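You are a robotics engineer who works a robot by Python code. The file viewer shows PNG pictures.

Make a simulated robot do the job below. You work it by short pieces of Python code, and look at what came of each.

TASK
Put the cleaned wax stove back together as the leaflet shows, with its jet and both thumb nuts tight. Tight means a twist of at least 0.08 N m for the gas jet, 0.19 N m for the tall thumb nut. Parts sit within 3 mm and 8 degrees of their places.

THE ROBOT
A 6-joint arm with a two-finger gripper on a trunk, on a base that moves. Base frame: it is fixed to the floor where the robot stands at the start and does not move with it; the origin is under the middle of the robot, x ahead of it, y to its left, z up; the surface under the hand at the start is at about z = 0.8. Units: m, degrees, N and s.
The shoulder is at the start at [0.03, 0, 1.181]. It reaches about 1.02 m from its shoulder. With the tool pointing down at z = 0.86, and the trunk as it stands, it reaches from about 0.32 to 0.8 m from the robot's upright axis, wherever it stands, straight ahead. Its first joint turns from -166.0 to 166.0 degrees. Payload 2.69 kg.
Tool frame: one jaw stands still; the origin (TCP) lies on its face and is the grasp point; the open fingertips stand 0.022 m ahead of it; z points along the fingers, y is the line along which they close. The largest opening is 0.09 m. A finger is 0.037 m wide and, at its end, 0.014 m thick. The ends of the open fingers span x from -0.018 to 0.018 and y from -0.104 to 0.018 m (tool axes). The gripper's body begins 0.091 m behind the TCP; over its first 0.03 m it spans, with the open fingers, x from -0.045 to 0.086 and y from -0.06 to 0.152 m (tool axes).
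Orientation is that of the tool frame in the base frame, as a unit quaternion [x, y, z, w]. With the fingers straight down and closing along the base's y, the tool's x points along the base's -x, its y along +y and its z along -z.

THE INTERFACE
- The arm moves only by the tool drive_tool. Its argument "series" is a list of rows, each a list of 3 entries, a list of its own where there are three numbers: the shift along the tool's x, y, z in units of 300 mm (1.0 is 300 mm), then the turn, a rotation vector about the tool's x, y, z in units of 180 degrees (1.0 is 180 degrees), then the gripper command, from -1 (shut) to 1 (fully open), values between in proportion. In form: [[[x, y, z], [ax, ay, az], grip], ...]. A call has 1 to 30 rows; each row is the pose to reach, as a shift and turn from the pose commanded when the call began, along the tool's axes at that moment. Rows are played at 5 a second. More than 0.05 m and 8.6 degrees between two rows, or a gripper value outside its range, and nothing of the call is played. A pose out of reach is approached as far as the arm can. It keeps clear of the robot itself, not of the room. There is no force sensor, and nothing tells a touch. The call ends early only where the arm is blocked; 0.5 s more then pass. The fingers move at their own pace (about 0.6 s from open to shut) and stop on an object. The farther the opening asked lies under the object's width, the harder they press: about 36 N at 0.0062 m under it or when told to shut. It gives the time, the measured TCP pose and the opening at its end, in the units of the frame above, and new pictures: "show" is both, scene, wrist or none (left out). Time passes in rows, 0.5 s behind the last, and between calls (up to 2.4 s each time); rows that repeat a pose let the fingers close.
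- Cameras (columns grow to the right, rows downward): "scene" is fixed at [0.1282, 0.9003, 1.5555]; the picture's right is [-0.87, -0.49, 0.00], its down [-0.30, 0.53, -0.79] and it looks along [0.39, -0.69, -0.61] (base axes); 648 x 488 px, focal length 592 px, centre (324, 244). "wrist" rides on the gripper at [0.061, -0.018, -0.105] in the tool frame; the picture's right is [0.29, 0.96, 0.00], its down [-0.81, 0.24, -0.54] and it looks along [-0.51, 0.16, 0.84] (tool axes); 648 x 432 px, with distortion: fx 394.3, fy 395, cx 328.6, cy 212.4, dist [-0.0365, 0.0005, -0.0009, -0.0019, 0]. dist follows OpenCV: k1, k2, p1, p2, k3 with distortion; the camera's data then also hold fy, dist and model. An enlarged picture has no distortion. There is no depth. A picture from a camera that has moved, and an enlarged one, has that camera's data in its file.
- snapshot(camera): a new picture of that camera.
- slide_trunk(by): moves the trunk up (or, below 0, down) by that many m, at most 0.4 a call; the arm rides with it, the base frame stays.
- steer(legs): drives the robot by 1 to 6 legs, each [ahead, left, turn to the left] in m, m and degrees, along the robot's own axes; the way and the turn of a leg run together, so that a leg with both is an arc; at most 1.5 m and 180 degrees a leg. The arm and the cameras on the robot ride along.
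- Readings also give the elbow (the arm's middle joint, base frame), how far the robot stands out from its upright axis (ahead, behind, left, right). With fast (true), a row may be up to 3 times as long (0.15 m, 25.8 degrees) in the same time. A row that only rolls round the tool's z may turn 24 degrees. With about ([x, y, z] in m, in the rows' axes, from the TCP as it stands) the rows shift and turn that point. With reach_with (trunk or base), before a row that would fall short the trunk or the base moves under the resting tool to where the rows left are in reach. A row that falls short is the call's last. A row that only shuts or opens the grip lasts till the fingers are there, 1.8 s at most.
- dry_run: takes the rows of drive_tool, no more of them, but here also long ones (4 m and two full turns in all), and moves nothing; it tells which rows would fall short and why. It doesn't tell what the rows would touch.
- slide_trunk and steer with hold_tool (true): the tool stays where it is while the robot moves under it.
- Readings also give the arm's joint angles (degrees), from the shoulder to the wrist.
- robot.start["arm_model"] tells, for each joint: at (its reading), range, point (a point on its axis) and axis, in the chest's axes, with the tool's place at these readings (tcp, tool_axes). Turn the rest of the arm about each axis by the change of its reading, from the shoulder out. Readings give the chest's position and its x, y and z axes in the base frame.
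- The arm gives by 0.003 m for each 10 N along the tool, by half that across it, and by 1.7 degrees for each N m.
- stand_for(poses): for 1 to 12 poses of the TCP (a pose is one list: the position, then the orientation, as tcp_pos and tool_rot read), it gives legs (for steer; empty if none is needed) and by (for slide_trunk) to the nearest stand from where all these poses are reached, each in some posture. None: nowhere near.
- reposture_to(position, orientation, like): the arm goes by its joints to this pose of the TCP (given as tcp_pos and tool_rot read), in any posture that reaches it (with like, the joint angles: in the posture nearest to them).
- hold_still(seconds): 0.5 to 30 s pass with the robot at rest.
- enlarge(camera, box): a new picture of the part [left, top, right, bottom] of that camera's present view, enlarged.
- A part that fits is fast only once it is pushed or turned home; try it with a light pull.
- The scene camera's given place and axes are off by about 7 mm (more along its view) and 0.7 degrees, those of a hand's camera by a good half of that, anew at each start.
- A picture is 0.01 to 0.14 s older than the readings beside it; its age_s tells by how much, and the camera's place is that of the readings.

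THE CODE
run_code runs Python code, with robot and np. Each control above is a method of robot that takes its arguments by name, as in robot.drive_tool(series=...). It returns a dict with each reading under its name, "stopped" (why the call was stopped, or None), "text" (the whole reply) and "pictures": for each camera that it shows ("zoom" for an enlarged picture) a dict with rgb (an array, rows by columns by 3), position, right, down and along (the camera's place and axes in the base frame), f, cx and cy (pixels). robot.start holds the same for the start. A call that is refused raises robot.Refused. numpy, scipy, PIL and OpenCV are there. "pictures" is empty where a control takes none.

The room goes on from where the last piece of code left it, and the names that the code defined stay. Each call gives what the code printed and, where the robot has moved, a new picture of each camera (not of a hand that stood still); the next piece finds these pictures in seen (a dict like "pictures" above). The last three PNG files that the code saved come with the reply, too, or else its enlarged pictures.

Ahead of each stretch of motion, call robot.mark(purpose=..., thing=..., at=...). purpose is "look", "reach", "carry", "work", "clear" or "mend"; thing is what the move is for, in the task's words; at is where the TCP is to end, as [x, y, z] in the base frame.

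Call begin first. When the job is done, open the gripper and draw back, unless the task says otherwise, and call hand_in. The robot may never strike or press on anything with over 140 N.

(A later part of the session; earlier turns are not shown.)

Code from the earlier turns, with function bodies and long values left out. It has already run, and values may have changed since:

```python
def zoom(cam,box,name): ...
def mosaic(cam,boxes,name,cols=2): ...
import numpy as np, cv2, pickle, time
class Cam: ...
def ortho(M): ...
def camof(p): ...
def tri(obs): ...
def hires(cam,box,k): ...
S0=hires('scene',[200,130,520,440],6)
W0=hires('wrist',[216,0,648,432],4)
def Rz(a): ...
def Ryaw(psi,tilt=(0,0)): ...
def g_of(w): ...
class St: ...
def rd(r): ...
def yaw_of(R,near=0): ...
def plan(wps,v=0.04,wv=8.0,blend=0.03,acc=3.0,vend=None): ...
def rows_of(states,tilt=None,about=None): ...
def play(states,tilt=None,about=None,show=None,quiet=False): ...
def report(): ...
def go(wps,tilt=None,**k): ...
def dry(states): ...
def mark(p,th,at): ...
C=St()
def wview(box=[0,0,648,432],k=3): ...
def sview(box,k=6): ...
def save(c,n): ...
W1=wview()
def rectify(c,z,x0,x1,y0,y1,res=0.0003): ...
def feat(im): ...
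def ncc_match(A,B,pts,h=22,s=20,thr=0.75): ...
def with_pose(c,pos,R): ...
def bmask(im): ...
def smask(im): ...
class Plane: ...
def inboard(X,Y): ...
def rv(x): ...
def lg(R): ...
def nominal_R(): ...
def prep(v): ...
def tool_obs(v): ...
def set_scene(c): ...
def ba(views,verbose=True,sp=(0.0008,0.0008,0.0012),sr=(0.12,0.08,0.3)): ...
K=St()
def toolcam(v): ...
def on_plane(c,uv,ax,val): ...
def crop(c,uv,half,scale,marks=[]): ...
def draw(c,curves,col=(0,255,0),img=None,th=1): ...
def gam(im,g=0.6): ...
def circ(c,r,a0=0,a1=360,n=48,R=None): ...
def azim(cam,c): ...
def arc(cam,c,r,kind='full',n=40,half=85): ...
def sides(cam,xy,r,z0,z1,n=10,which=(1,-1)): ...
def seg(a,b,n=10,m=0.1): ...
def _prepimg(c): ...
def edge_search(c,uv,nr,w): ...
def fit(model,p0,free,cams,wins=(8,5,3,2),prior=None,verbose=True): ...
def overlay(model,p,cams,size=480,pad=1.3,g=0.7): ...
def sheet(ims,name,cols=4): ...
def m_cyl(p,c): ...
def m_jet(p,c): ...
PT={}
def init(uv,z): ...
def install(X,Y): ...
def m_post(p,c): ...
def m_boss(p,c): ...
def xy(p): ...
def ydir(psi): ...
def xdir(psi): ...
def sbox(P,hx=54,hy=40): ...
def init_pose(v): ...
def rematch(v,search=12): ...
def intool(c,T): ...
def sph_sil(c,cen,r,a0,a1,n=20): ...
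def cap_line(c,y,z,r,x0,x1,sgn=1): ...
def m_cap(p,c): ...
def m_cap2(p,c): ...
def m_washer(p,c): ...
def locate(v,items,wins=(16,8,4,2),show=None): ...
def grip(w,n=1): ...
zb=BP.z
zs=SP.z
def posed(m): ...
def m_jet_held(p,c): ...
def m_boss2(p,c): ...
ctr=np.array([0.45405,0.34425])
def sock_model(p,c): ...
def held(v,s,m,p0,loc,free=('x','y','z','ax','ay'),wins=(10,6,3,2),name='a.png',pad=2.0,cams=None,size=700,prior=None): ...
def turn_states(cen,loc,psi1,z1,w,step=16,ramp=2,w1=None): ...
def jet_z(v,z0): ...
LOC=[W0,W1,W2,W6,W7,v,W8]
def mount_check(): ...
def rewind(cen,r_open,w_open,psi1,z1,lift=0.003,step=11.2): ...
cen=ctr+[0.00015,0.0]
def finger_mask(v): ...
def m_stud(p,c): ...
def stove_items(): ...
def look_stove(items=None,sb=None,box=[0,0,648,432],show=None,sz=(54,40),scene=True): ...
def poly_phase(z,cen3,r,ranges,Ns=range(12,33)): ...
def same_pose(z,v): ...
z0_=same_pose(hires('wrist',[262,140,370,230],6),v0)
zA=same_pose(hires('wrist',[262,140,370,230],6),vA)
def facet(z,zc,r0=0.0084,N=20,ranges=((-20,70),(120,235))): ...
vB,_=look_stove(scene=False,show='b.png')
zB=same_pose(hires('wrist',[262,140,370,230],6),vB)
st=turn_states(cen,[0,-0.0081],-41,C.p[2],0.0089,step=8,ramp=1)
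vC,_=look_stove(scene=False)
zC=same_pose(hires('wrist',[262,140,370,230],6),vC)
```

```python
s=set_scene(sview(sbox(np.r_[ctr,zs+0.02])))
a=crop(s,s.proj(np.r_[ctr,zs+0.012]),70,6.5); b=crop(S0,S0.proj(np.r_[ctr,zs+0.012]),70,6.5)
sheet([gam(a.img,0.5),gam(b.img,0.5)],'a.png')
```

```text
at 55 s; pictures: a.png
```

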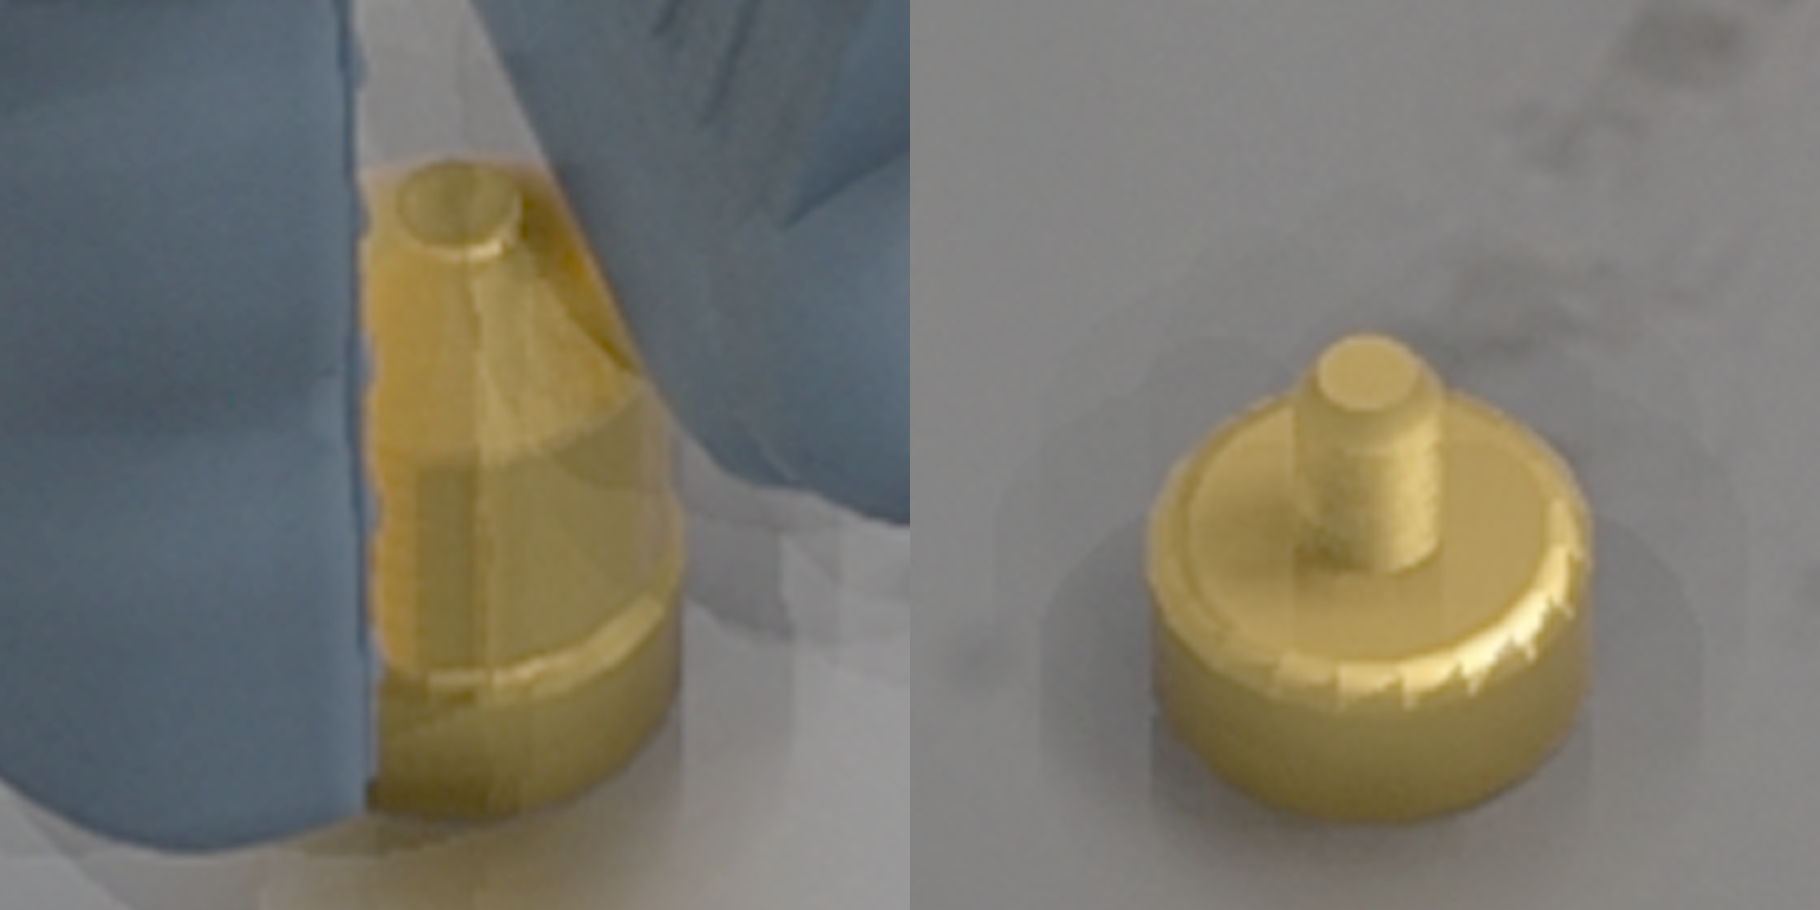

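```python
st=turn_states(cen,[0,-0.0081],-68,C.p[2],0.0089,step=9,ramp=1); mark('work','gas jet',st[-1][:3]); play(st)
vD,_=look_stove(scene=False); zD=same_pose(hires('wrist',[262,140,370,230],6),vD)
print(facet(zC,0.8665),facet(zD,0.8665))
s=set_scene(sview(sbox(np.r_[ctr,zs+0.02])))
sheet([gam(crop(z,(310,330),(180,150),2).img) for z in (zC,zD)]+[gam(crop(s,s.proj(np.r_[ctr,zs+0.012]),(55,46),6.5).img,0.5)],'a.png',2)
```

```text
t 56.5 cmd [0.4617 0.3473 0.8728] yaw -68.0 | meas-cmd mm [-0.21 -0.08  5.7 ] deg [-0.32  0.35  0.17] | w 12.0 (cmd 8.9) j7 107.0 chest z 1.1818
cam in read tool [ 0.0611 -0.0181 -0.1046]  in cmd tool [ 0.0613 -0.0177 -0.1103]
dx=0.27(0.01) dy=0.41(0.01) dz=1.14(0.03) | med px 0.48
true tcp [0.4615 0.3475 0.8781] true-cmd mm [-0.17  0.18  5.33]
['13.4 (amp 0.30)', '2.8 (amp 0.30)'] ['4.0 (amp 0.37)', '14.9 (amp 0.19)']
at 56 s; pictures: scene, wrist, a.png
```

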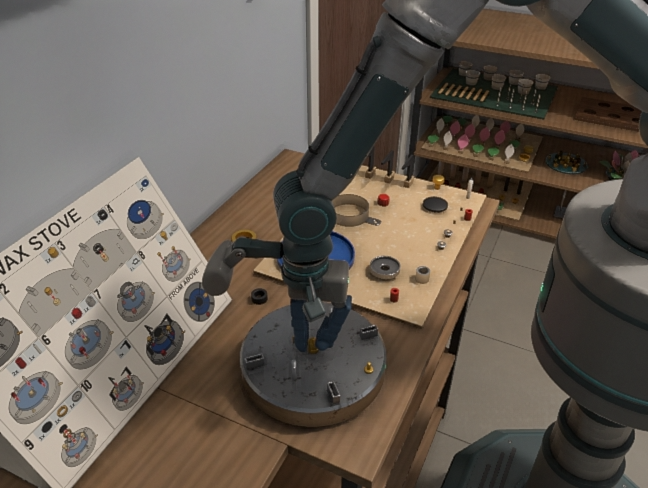

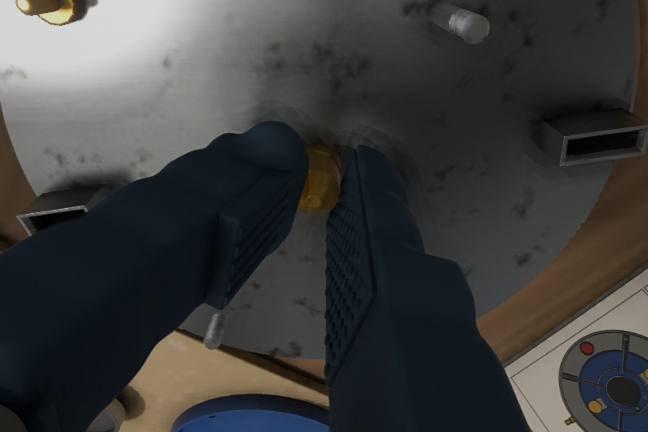

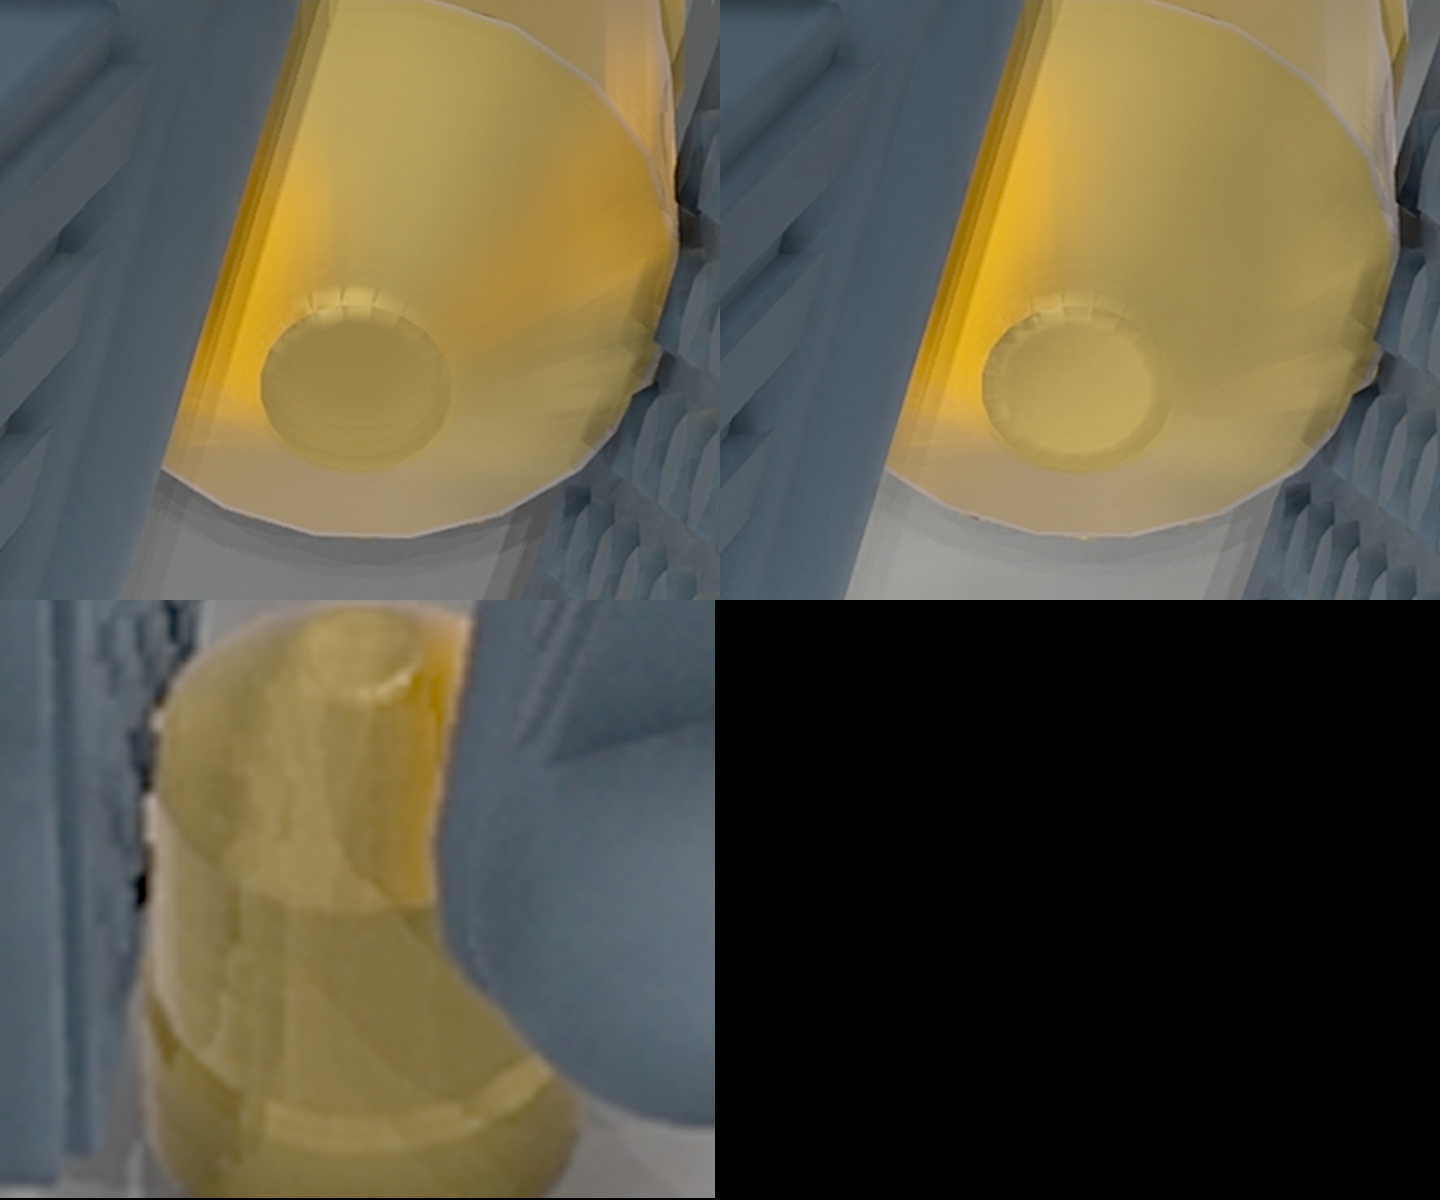

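```python
def diffz(v,z0):
    def m(p,c):
        x,y=p['x'],p['y']
        return [arc(c,(x,y,zs),0.00884,(-12,60),n=60),arc(c,(x,y,p['z']+0.01207),0.00835,(-12,60),n=60),arc(c,(x,y,p['z']),0.00835,(-12,50),n=60),arc(c,(x,y,p['z']+0.01207),0.00835,(140,220),n=60)]
    return fit(m,dict(x=ctr[0],y=ctr[1],z=z0),['x','y','z'],[v],wins=(4,3,2)),m
ims=[]
for u,z0 in zip(LOC[5:],[0.8575,0.8565,0.8565,0.8554]+[0.8545]*10):
    print('yaw',u.cmd[1],end=' '); p,m=diffz(u,z0); ims+=overlay(m,p,[u],size=390,pad=1.15)
sheet(ims,'a.png',5)
```

```text
yaw 121.0 x=454.00(0.02) y=344.27(0.03) z=857.44(0.05) | med px 0.27
yaw -122.0 x=454.07(0.04) y=344.58(0.02) z=857.06(0.04) | med px 0.25
yaw 196.0 x=454.05(0.03) y=344.55(0.02) z=857.10(0.04) | med px 0.25
yaw -124.0 x=454.04(0.03) y=344.68(0.02) z=856.13(0.04) | med px 0.24
yaw -117.0 x=454.08(0.04) y=344.78(0.02) z=855.23(0.05) | med px 0.25
yaw -125.0 x=454.05(0.04) y=344.64(0.02) z=855.23(0.04) | med px 0.24
yaw 70.0 x=453.97(0.04) y=344.29(0.02) z=855.36(0.05) | med px 0.29
yaw -10.0 x=453.97(0.03) y=344.54(0.04) z=854.98(0.06) | med px 0.38
yaw -34.0 x=454.11(0.03) y=344.47(0.05) z=854.71(0.06) | med px 0.27
yaw -41.0 x=453.84(0.03) y=344.44(0.05) z=854.94(0.05) | med px 0.23
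yaw -68.0 x=453.98(0.04) y=344.61(0.04) z=854.86(0.05) | med px 0.41
at 56 s; pictures: a.png
```

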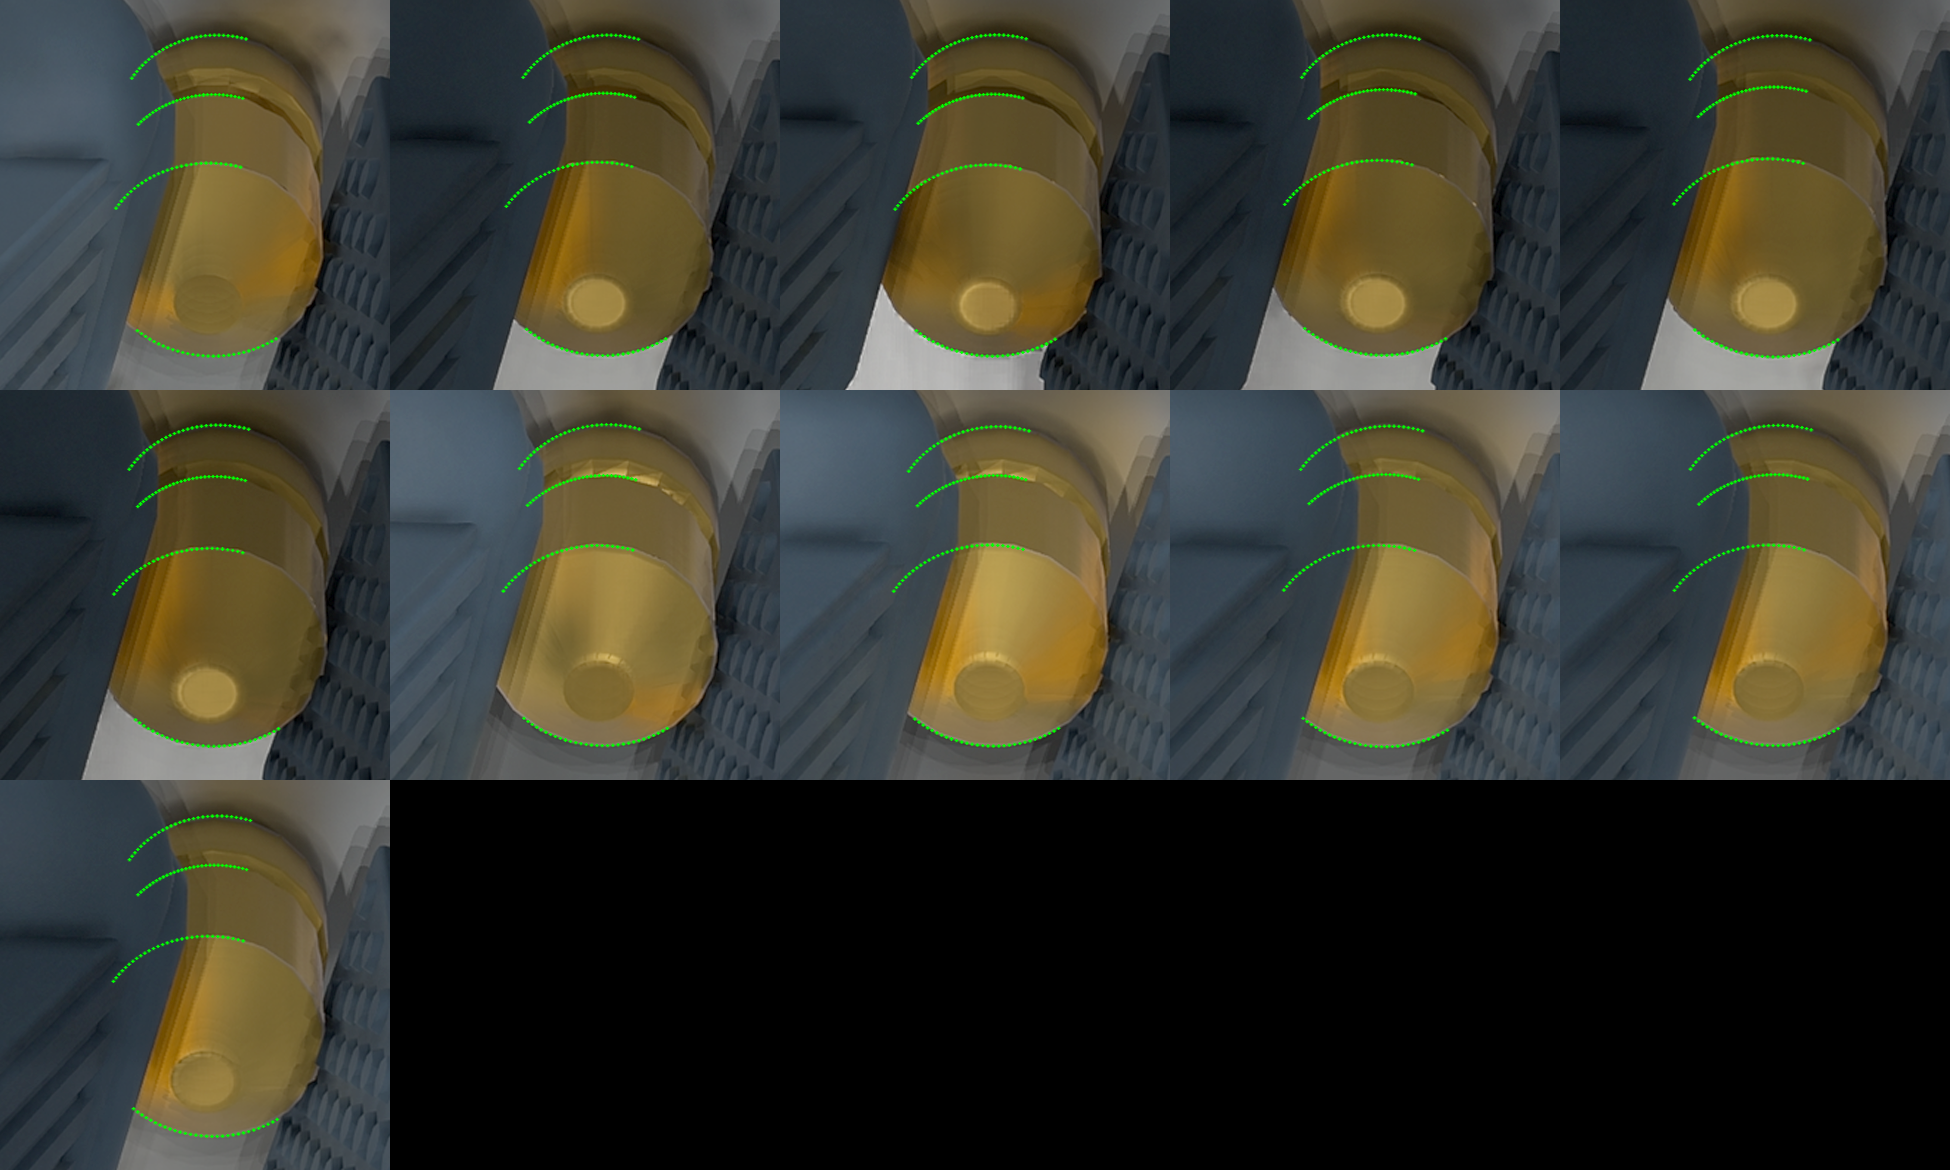

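```python
st=rewind(cen,0.0097,0.0205,185,0.8750,lift=0.001,step=11.1); st[0,2]=0.8752; st[1:,2]=0.8753+0.001*np.sin(np.linspace(0,np.pi,len(st)-1))
st=np.r_[st,[np.r_[cen+0.0084*ydir(185)[:2],0.8750,185,0.0205]]]
mark('work','gas jet',np.r_[cen+0.0081*ydir(-25)[:2],0.874])
play(st,quiet=True); grip(0.011)
st=turn_states(cen,[0,-0.0081],-22,0.8738,0.011,step=12,ramp=1); play(st)
vA,_=look_stove(scene=False); zA=same_pose(hires('wrist',[262,140,370,230],6),vA); diffz(vA,0.8545)
st=turn_states(cen,[0,-0.0081],-30,C.p[2],0.011,step=8,ramp=1); play(st)
vB,_=look_stove(scene=False); zB=same_pose(hires('wrist',[262,140,370,230],6),vB); diffz(vB,0.8545)
sheet([gam(crop(z,(310,330),(180,150),2).img) for z in (zA,zB)],'a.png',2)
```

```text
t 62.4 cmd [0.4549 0.3359 0.875 ] yaw 185.0 | meas-cmd mm [ 0.07 -0.08  1.1 ] deg [0.23 0.01 0.04] | w 14.5 (cmd 11.0) j7 -147.0 chest z 1.1808
t 66.6 cmd [0.4572 0.3518 0.8738] yaw -22.0 | meas-cmd mm [ 0.77 -0.46  3.2 ] deg [-0.16 -0.2  -0.01] | w 11.6 (cmd 11.0) j7 62.0 chest z 1.1800
cam in read tool [ 0.0622 -0.0178 -0.1068]  in cmd tool [ 0.0618 -0.0178 -0.1098]
dx=0.55(0.02) dy=0.56(0.01) dz=1.84(0.03) | med px 0.54
true tcp [0.4577 0.3522 0.8788] true-cmd mm [0.47 0.41 5.04]
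x=454.04(0.03) y=344.51(0.05) z=854.23(0.05) | med px 0.25
t 67.3 cmd [0.4582 0.3513 0.8738] yaw -30.0 | meas-cmd mm [ 0.45 -0.56  4.6 ] deg [-0.03 -0.11 -0.13] | w 11.6 (cmd 11.0) j7 69.8 chest z 1.1800
cam in read tool [ 0.0608 -0.0184 -0.1057]  in cmd tool [ 0.0604 -0.0185 -0.1102]
dx=0.19(0.02) dy=1.15(0.01) dz=1.29(0.03) | med px 0.43
true tcp [0.4585 0.3517 0.8789] true-cmd mm [0.22 0.45 5.07]
x=454.12(0.03) y=344.46(0.05) z=854.17(0.05) | med px 0.24
at 67 s; pictures: scene, wrist, a.png
```

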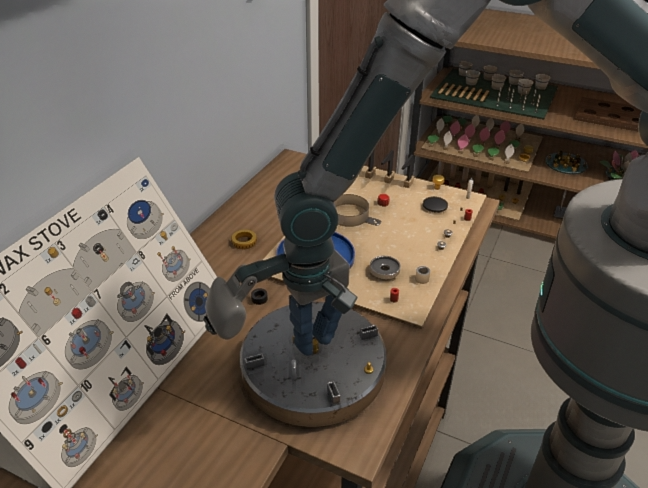

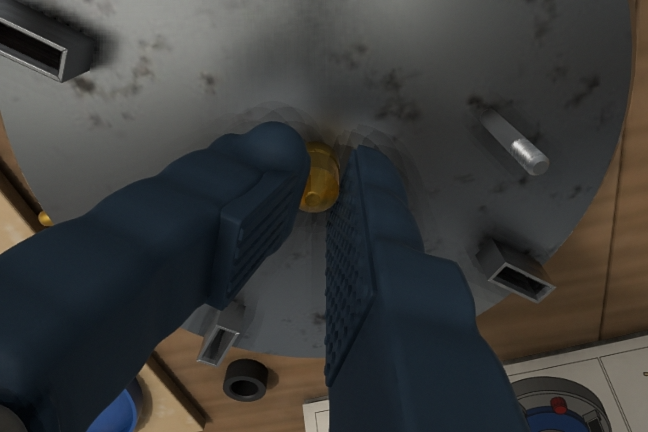

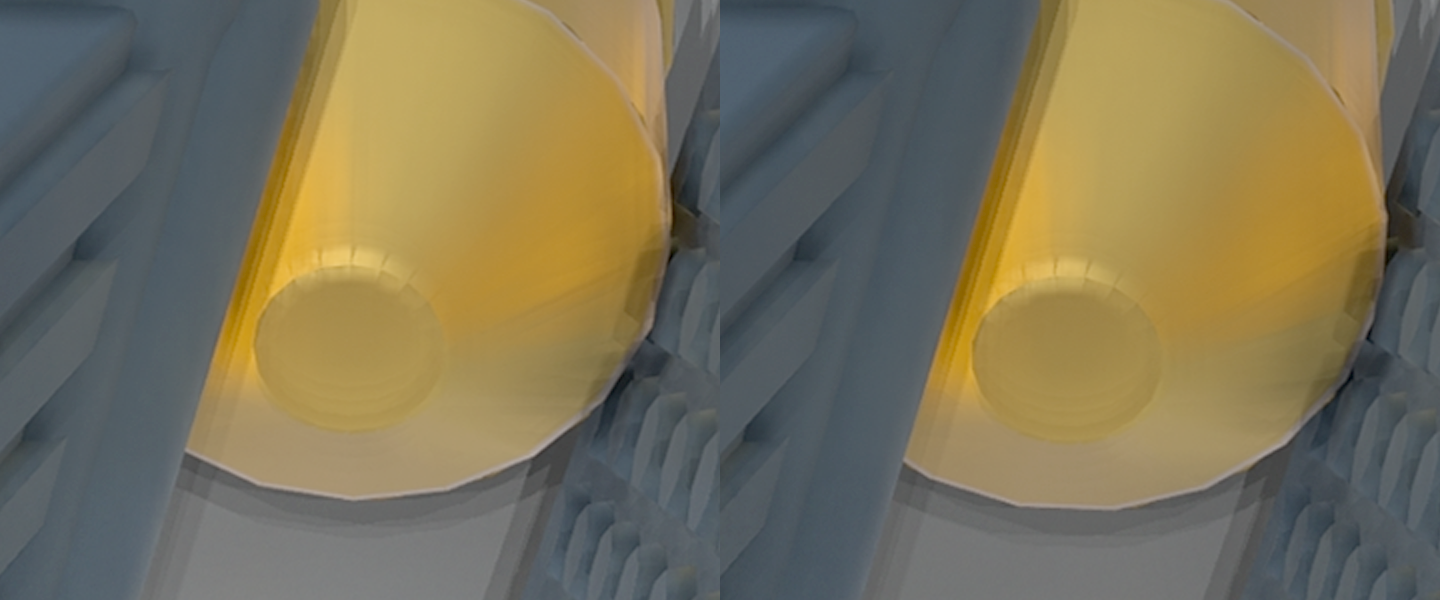

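```python
st=turn_states(cen,[0,-0.0081],-50,0.872,0.0078,step=7,ramp=1); st[:,2]=0.872; mark('work','gas jet',st[-1][:3]); play(st)
vA,_=look_stove(scene=False); zA=same_pose(hires('wrist',[262,140,370,230],6),vA)
st=turn_states(cen,[0,-0.0081],-58,C.p[2],0.0078,step=8,ramp=1); play(st)
vC,_=look_stove(scene=False); zC=same_pose(hires('wrist',[262,140,370,230],6),vC); diffz(vC,0.8545)
sheet([gam(crop(z,(310,330),(160,150),2).img) for z in (zB,zA,zC)],'a.png',3)
```

```text
t 68.3 cmd [0.4604 0.3495 0.872 ] yaw -50.0 | meas-cmd mm [ 0.9  -1.46  5.8 ] deg [-0.2  -0.16  0.2 ] | w 10.7 (cmd 7.8) j7 89.4 chest z 1.1809
cam in read tool [ 0.063  -0.0184 -0.1061]  in cmd tool [ 0.0617 -0.0189 -0.1116]
dx=0.46(0.02) dy=0.12(0.01) dz=1.87(0.03) | med px 0.30
true tcp [0.4606 0.3489 0.8785] true-cmd mm [ 0.21 -0.55  6.53]
t 69.1 cmd [0.4611 0.3485 0.872 ] yaw -58.0 | meas-cmd mm [ 0.63 -1.24  6.8 ] deg [-0.19  0.37  0.1 ] | w 10.7 (cmd 7.8) j7 96.8 chest z 1.1809
cam in read tool [ 0.0623 -0.0193 -0.106 ]  in cmd tool [ 0.0609 -0.0188 -0.113 ]
dx=0.65(0.02) dy=0.30(0.01) dz=1.18(0.03) | med px 0.47
true tcp [0.4613 0.348  0.8785] true-cmd mm [ 0.21 -0.49  6.53]
x=454.14(0.04) y=344.37(0.05) z=854.17(0.06) | med px 0.24
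at 69 s; pictures: scene, wrist, a.png
```

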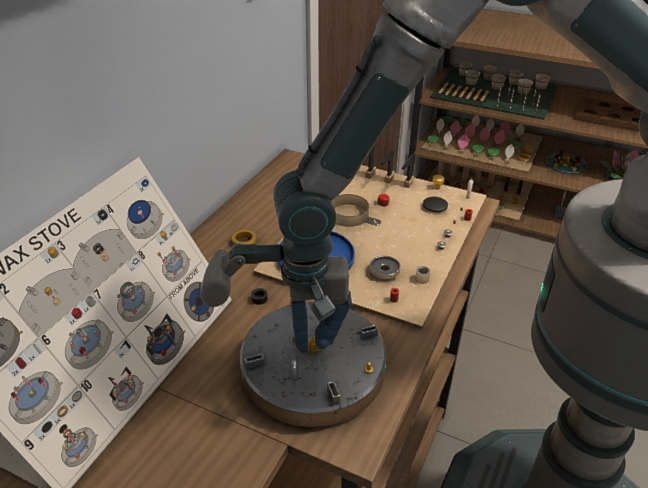

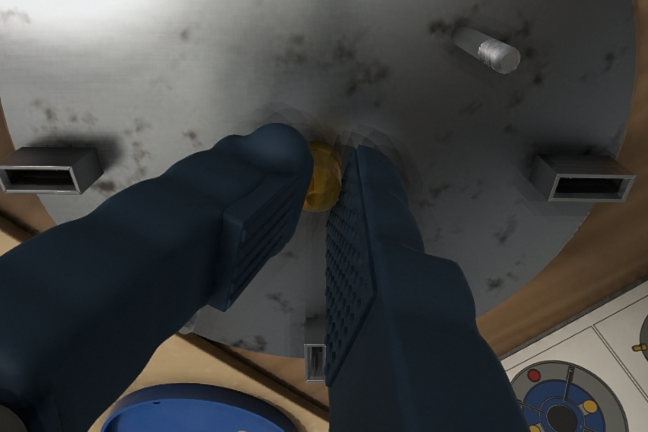

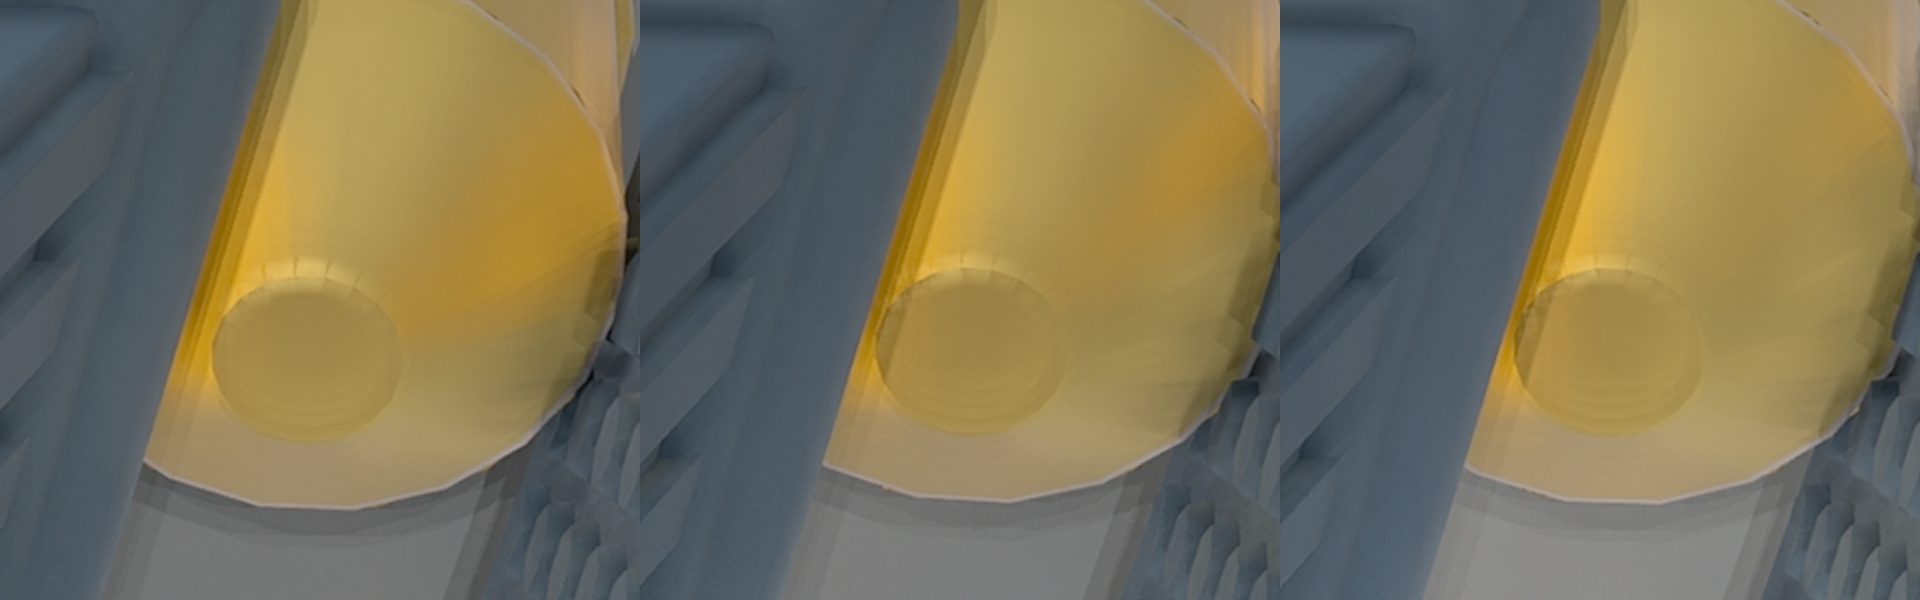

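```python
st=turn_states(cen,[0,-0.0081],-70,C.p[2],0.0078,step=8,ramp=1); play(st)
vD,_=look_stove(scene=False); zD=same_pose(hires('wrist',[262,140,370,230],6),vD); diffz(vD,0.8545)
sheet([gam(crop(z,(310,330),(160,150),2).img) for z in (zA,zC,zD)],'a.png',3)
```

```text
t 70.1 cmd [0.4618 0.347  0.872 ] yaw -70.0 | meas-cmd mm [ 0.19 -1.22  7.5 ] deg [ 0.16  0.03 -0.05] | w 10.1 (cmd 7.8) j7 109.0 chest z 1.1810
cam in read tool [ 0.0633 -0.0193 -0.1046]  in cmd tool [ 0.0618 -0.0196 -0.1123]
dx=0.74(0.01) dy=-0.08(0.01) dz=1.56(0.02) | med px 0.45
true tcp [0.4618 0.3465 0.879 ] true-cmd mm [-0.05 -0.52  6.96]
x=454.12(0.05) y=344.50(0.04) z=854.19(0.07) | med px 0.26
at 70 s; pictures: scene, wrist, a.png
```

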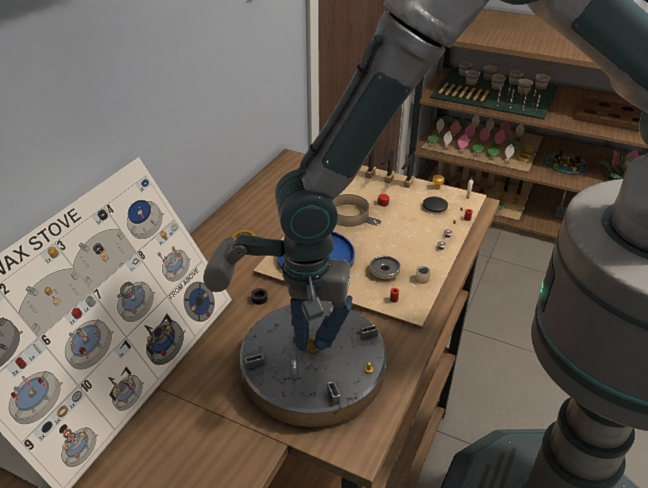

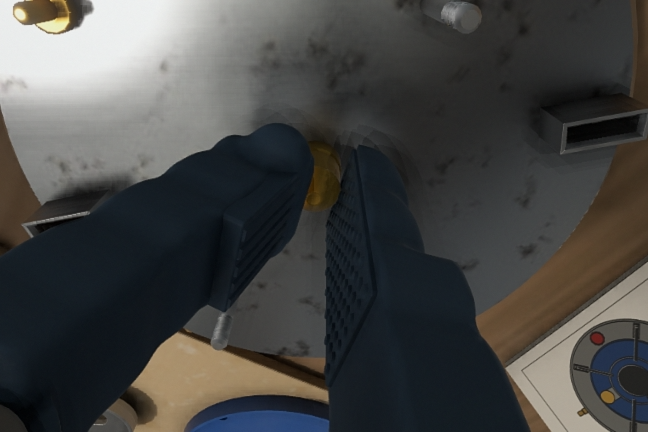

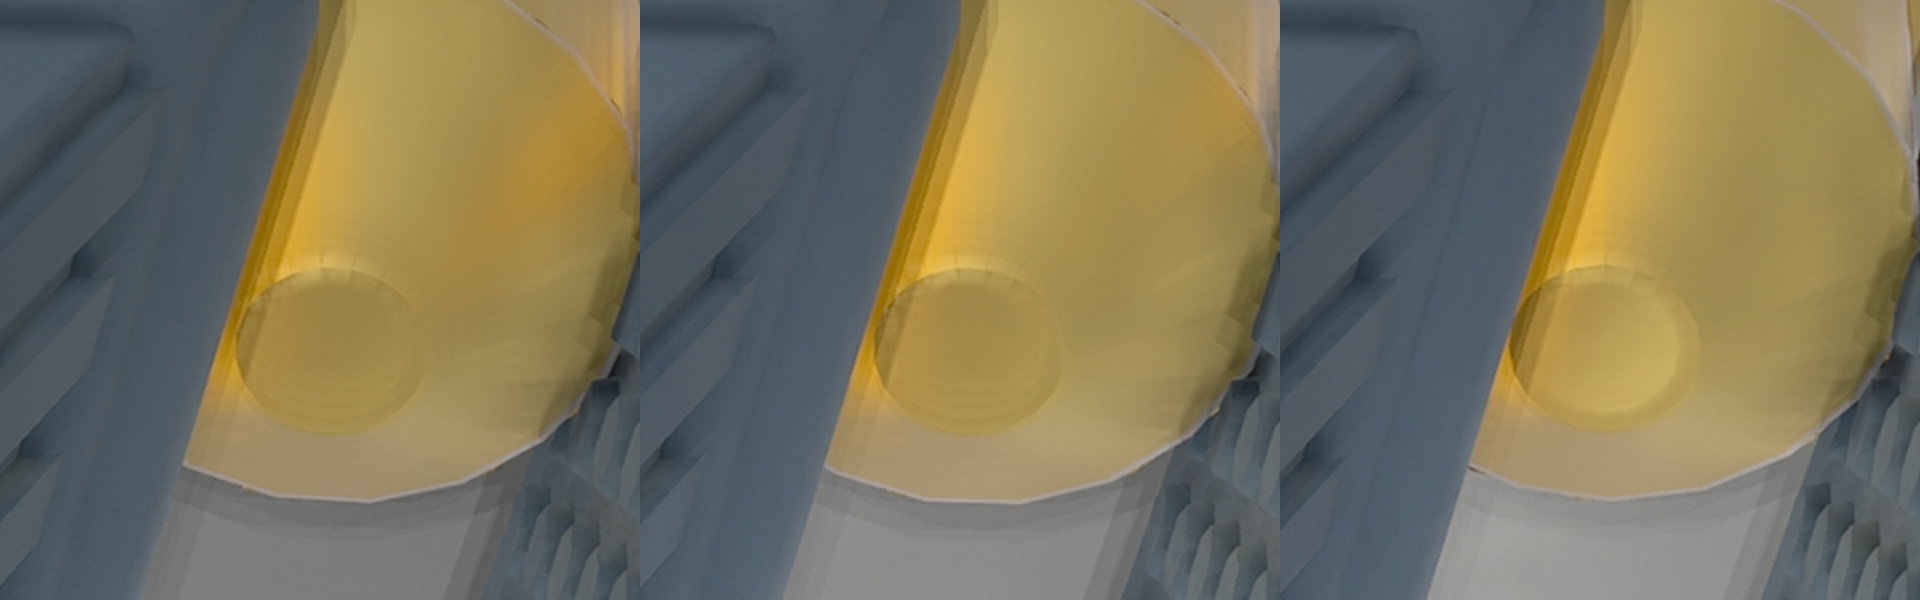

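```python
zt=0.8004; ims=[]
vc=[u for u in LOC if abs(u.cmd[1]+34)<0.1][0]
PT['collar']=fit(m_cyl,dict(init((357,1016),zt),r=0.0149,h=0.0137,ri=0.0097),['x','y','z','r','h','ri'],[S0,W1,vc]); ims+=overlay(m_cyl,PT['collar'],[S0,W1,vc])
def m_tray(p,c):
    x,y,z=p['x'],p['y'],p['z']; R=Rz(p['az']); o=np.array([x,y,z+p['t']])
    cu=[arc(c,(x,y,z+p['h']),p['r'],n=90),arc(c,(x,y,z+p['h']),p['ri'],n=90),arc(c,(x,y,z),p['r'],'front',n=60,half=60),arc(c,o,p['rc'],'front',half=80)]
    for loc,r in(((0.0,p['ds'],0),p['rs']),((0,-p['ds'],0),p['rs']),((p['dp'],0,0),p['rp'])): cu.append(arc(c,o+R@np.array(loc),r,'front',n=24,half=80))
    return cu
q=K.FP['tray centre']
PT['tray']=fit(m_tray,dict(x=q[0],y=q[1],z=zb,az=72.5,t=0.0018,h=0.011,r=0.0765,ri=0.074,rc=0.016,ds=0.063,dp=0.035,rs=0.0036,rp=0.005),['x','y','az','t','h','r','ri','rc','ds','dp','rs','rp'],[S0,W0],wins=(10,6,3,2))
sheet(ims,'a.png'); sheet(overlay(m_tray,PT['tray'],[S0,W0],size=950,pad=1.1),'b.png')
for uv in [(321,846),(1329,1177),(1716,396)]: print(S0.onz(uv,zb))
print(S0.onz((190,1018),zt))
```

```text
x=621.79(0.03) y=248.32(0.02) z=801.53(0.05) r=14.92(0.02) h=13.68(0.05) ri=9.08(0.04) | med px 0.33
x=586.05(0.02) y=101.59(0.02) az=72.81(0.05) t=1.90(0.08) h=11.93(0.02) r=76.82(0.02) ri=74.31(0.02) rc=16.42(0.07) ds=62.94(0.06) dp=34.99(0.09) rs=3.68(0.07) rp=5.13(0.08) | med px 0.02
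[0.669  0.1973 0.8124]
[0.333  0.18   0.8124]
[ 0.3546 -0.2763  0.8124]
[0.6671 0.2731 0.8004]
at 70 s; pictures: a.png, b.png
```

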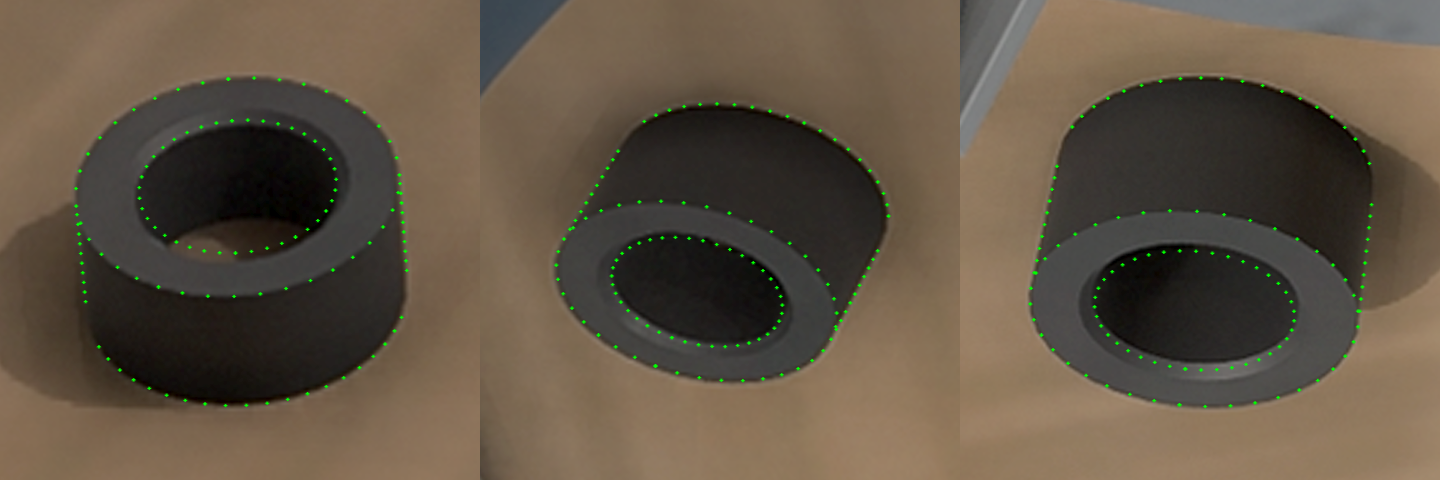

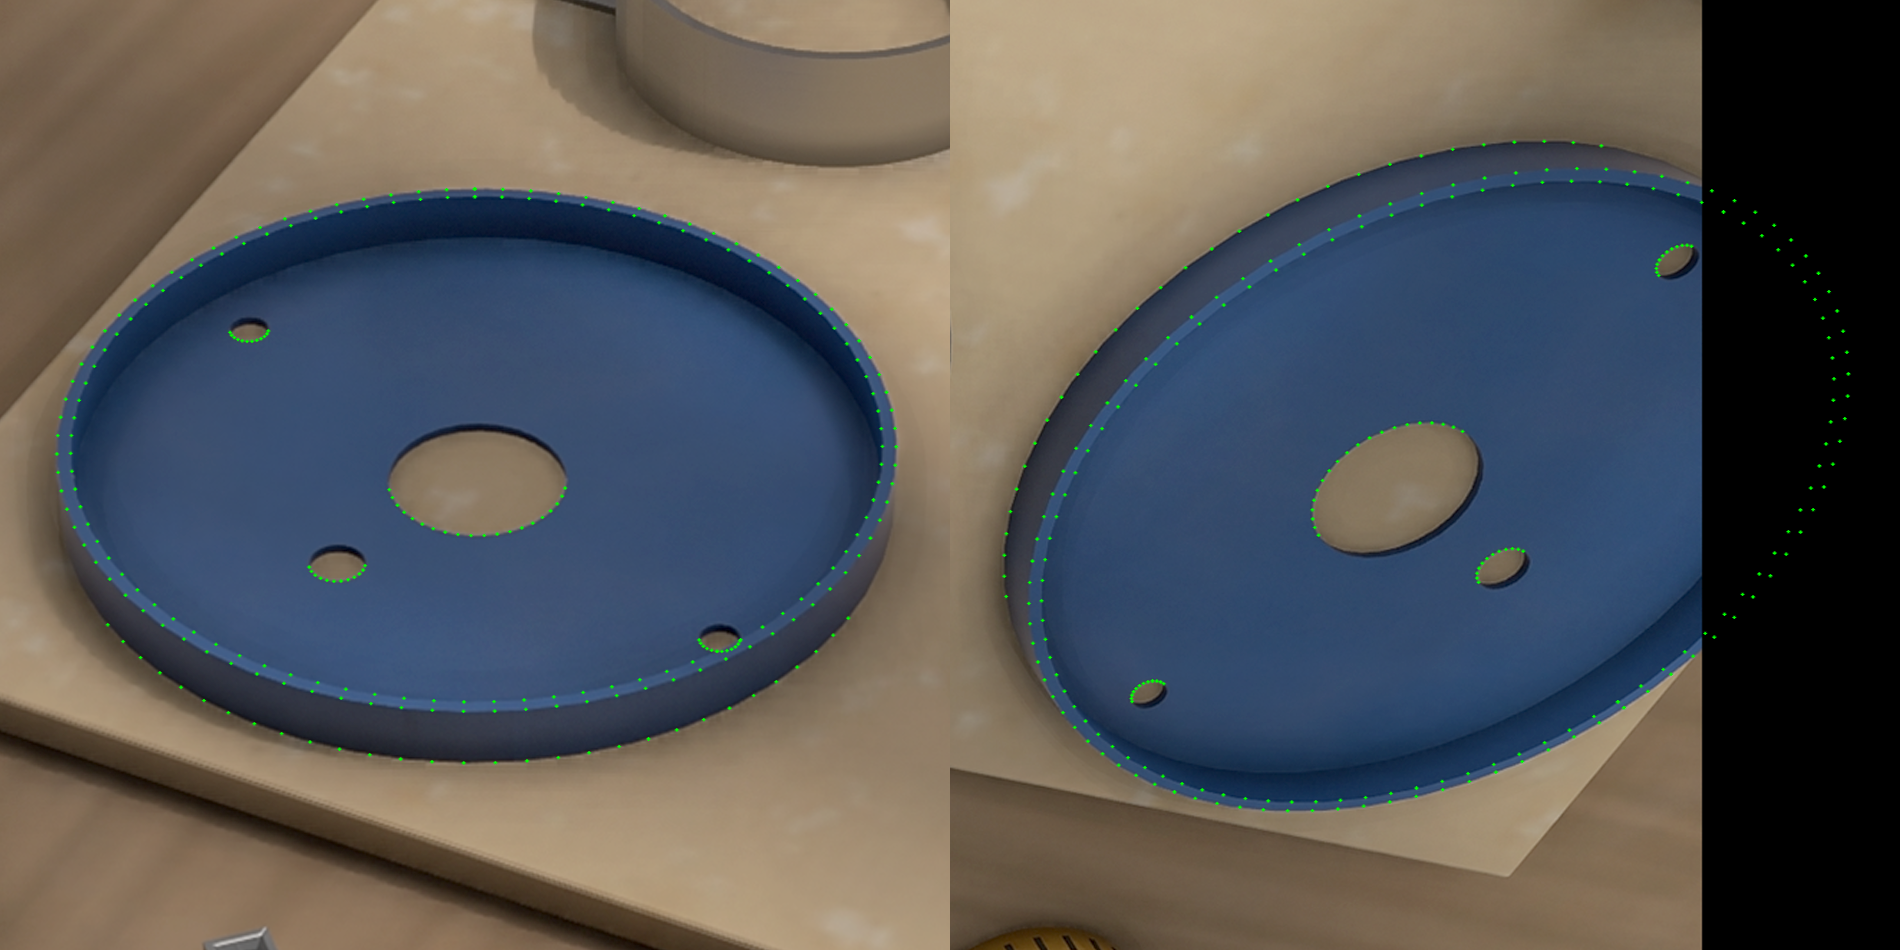

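```python
zt=0.8013
col=np.r_[xy(PT['collar']),zt]
C.err=np.array([0,0.0002,0.0018])
mark('clear','gas jet',C.p+[0,0,0.03])
p1=C.p+ydir(C.psi)*0.0015
hov=col+ydir(2)*0.0165+[0,0,0.0137+0.01+0.022]
play([np.r_[p1+[0,0,0.005],C.psi,0.02],np.r_[p1+[0,0,0.012],C.psi,0.021]],quiet=True)
mark('reach','black collar',col+ydir(2)*0.015+[0,0,0.0227])
go([(p1+[0.002,0,0.038],-66,0.024),(np.array([0.58,0.28,0.905]),-5,0.038),(hov+[0,0,0.025]-C.err,2,0.039),(hov-C.err,2,0.039,0.02)])
def look(items,box=[0,0,648,432],show='b.png',tex=False):
    v=wview(box); init_pose(v); v.occ=finger_mask(v)
    locate(v,items,show=show); LOC.append(v); C.err=v.T[0]-C.p
    return v
v=look([(m_cyl,PT['collar']),(m_tray,PT['tray'])])
```

```text
t 74.3 cmd [0.6212 0.2646 0.8452] yaw 2.0 | meas-cmd mm [ 1.08 -0.71  0.2 ] deg [ 0.11  0.23 -0.4 ] | w 38.5 (cmd 39.0) j7 22.2 chest z 1.1826
cam in read tool [ 0.0639 -0.0172 -0.1063]  in cmd tool [ 0.0626 -0.0177 -0.1067]
dx=-0.32(0.02) dy=-0.22(0.01) dz=-0.06(0.04) | med px 0.28
true tcp [0.6204 0.264  0.8462] true-cmd mm [-0.82 -0.57  0.95]
at 74 s; pictures: scene, wrist, b.png
```

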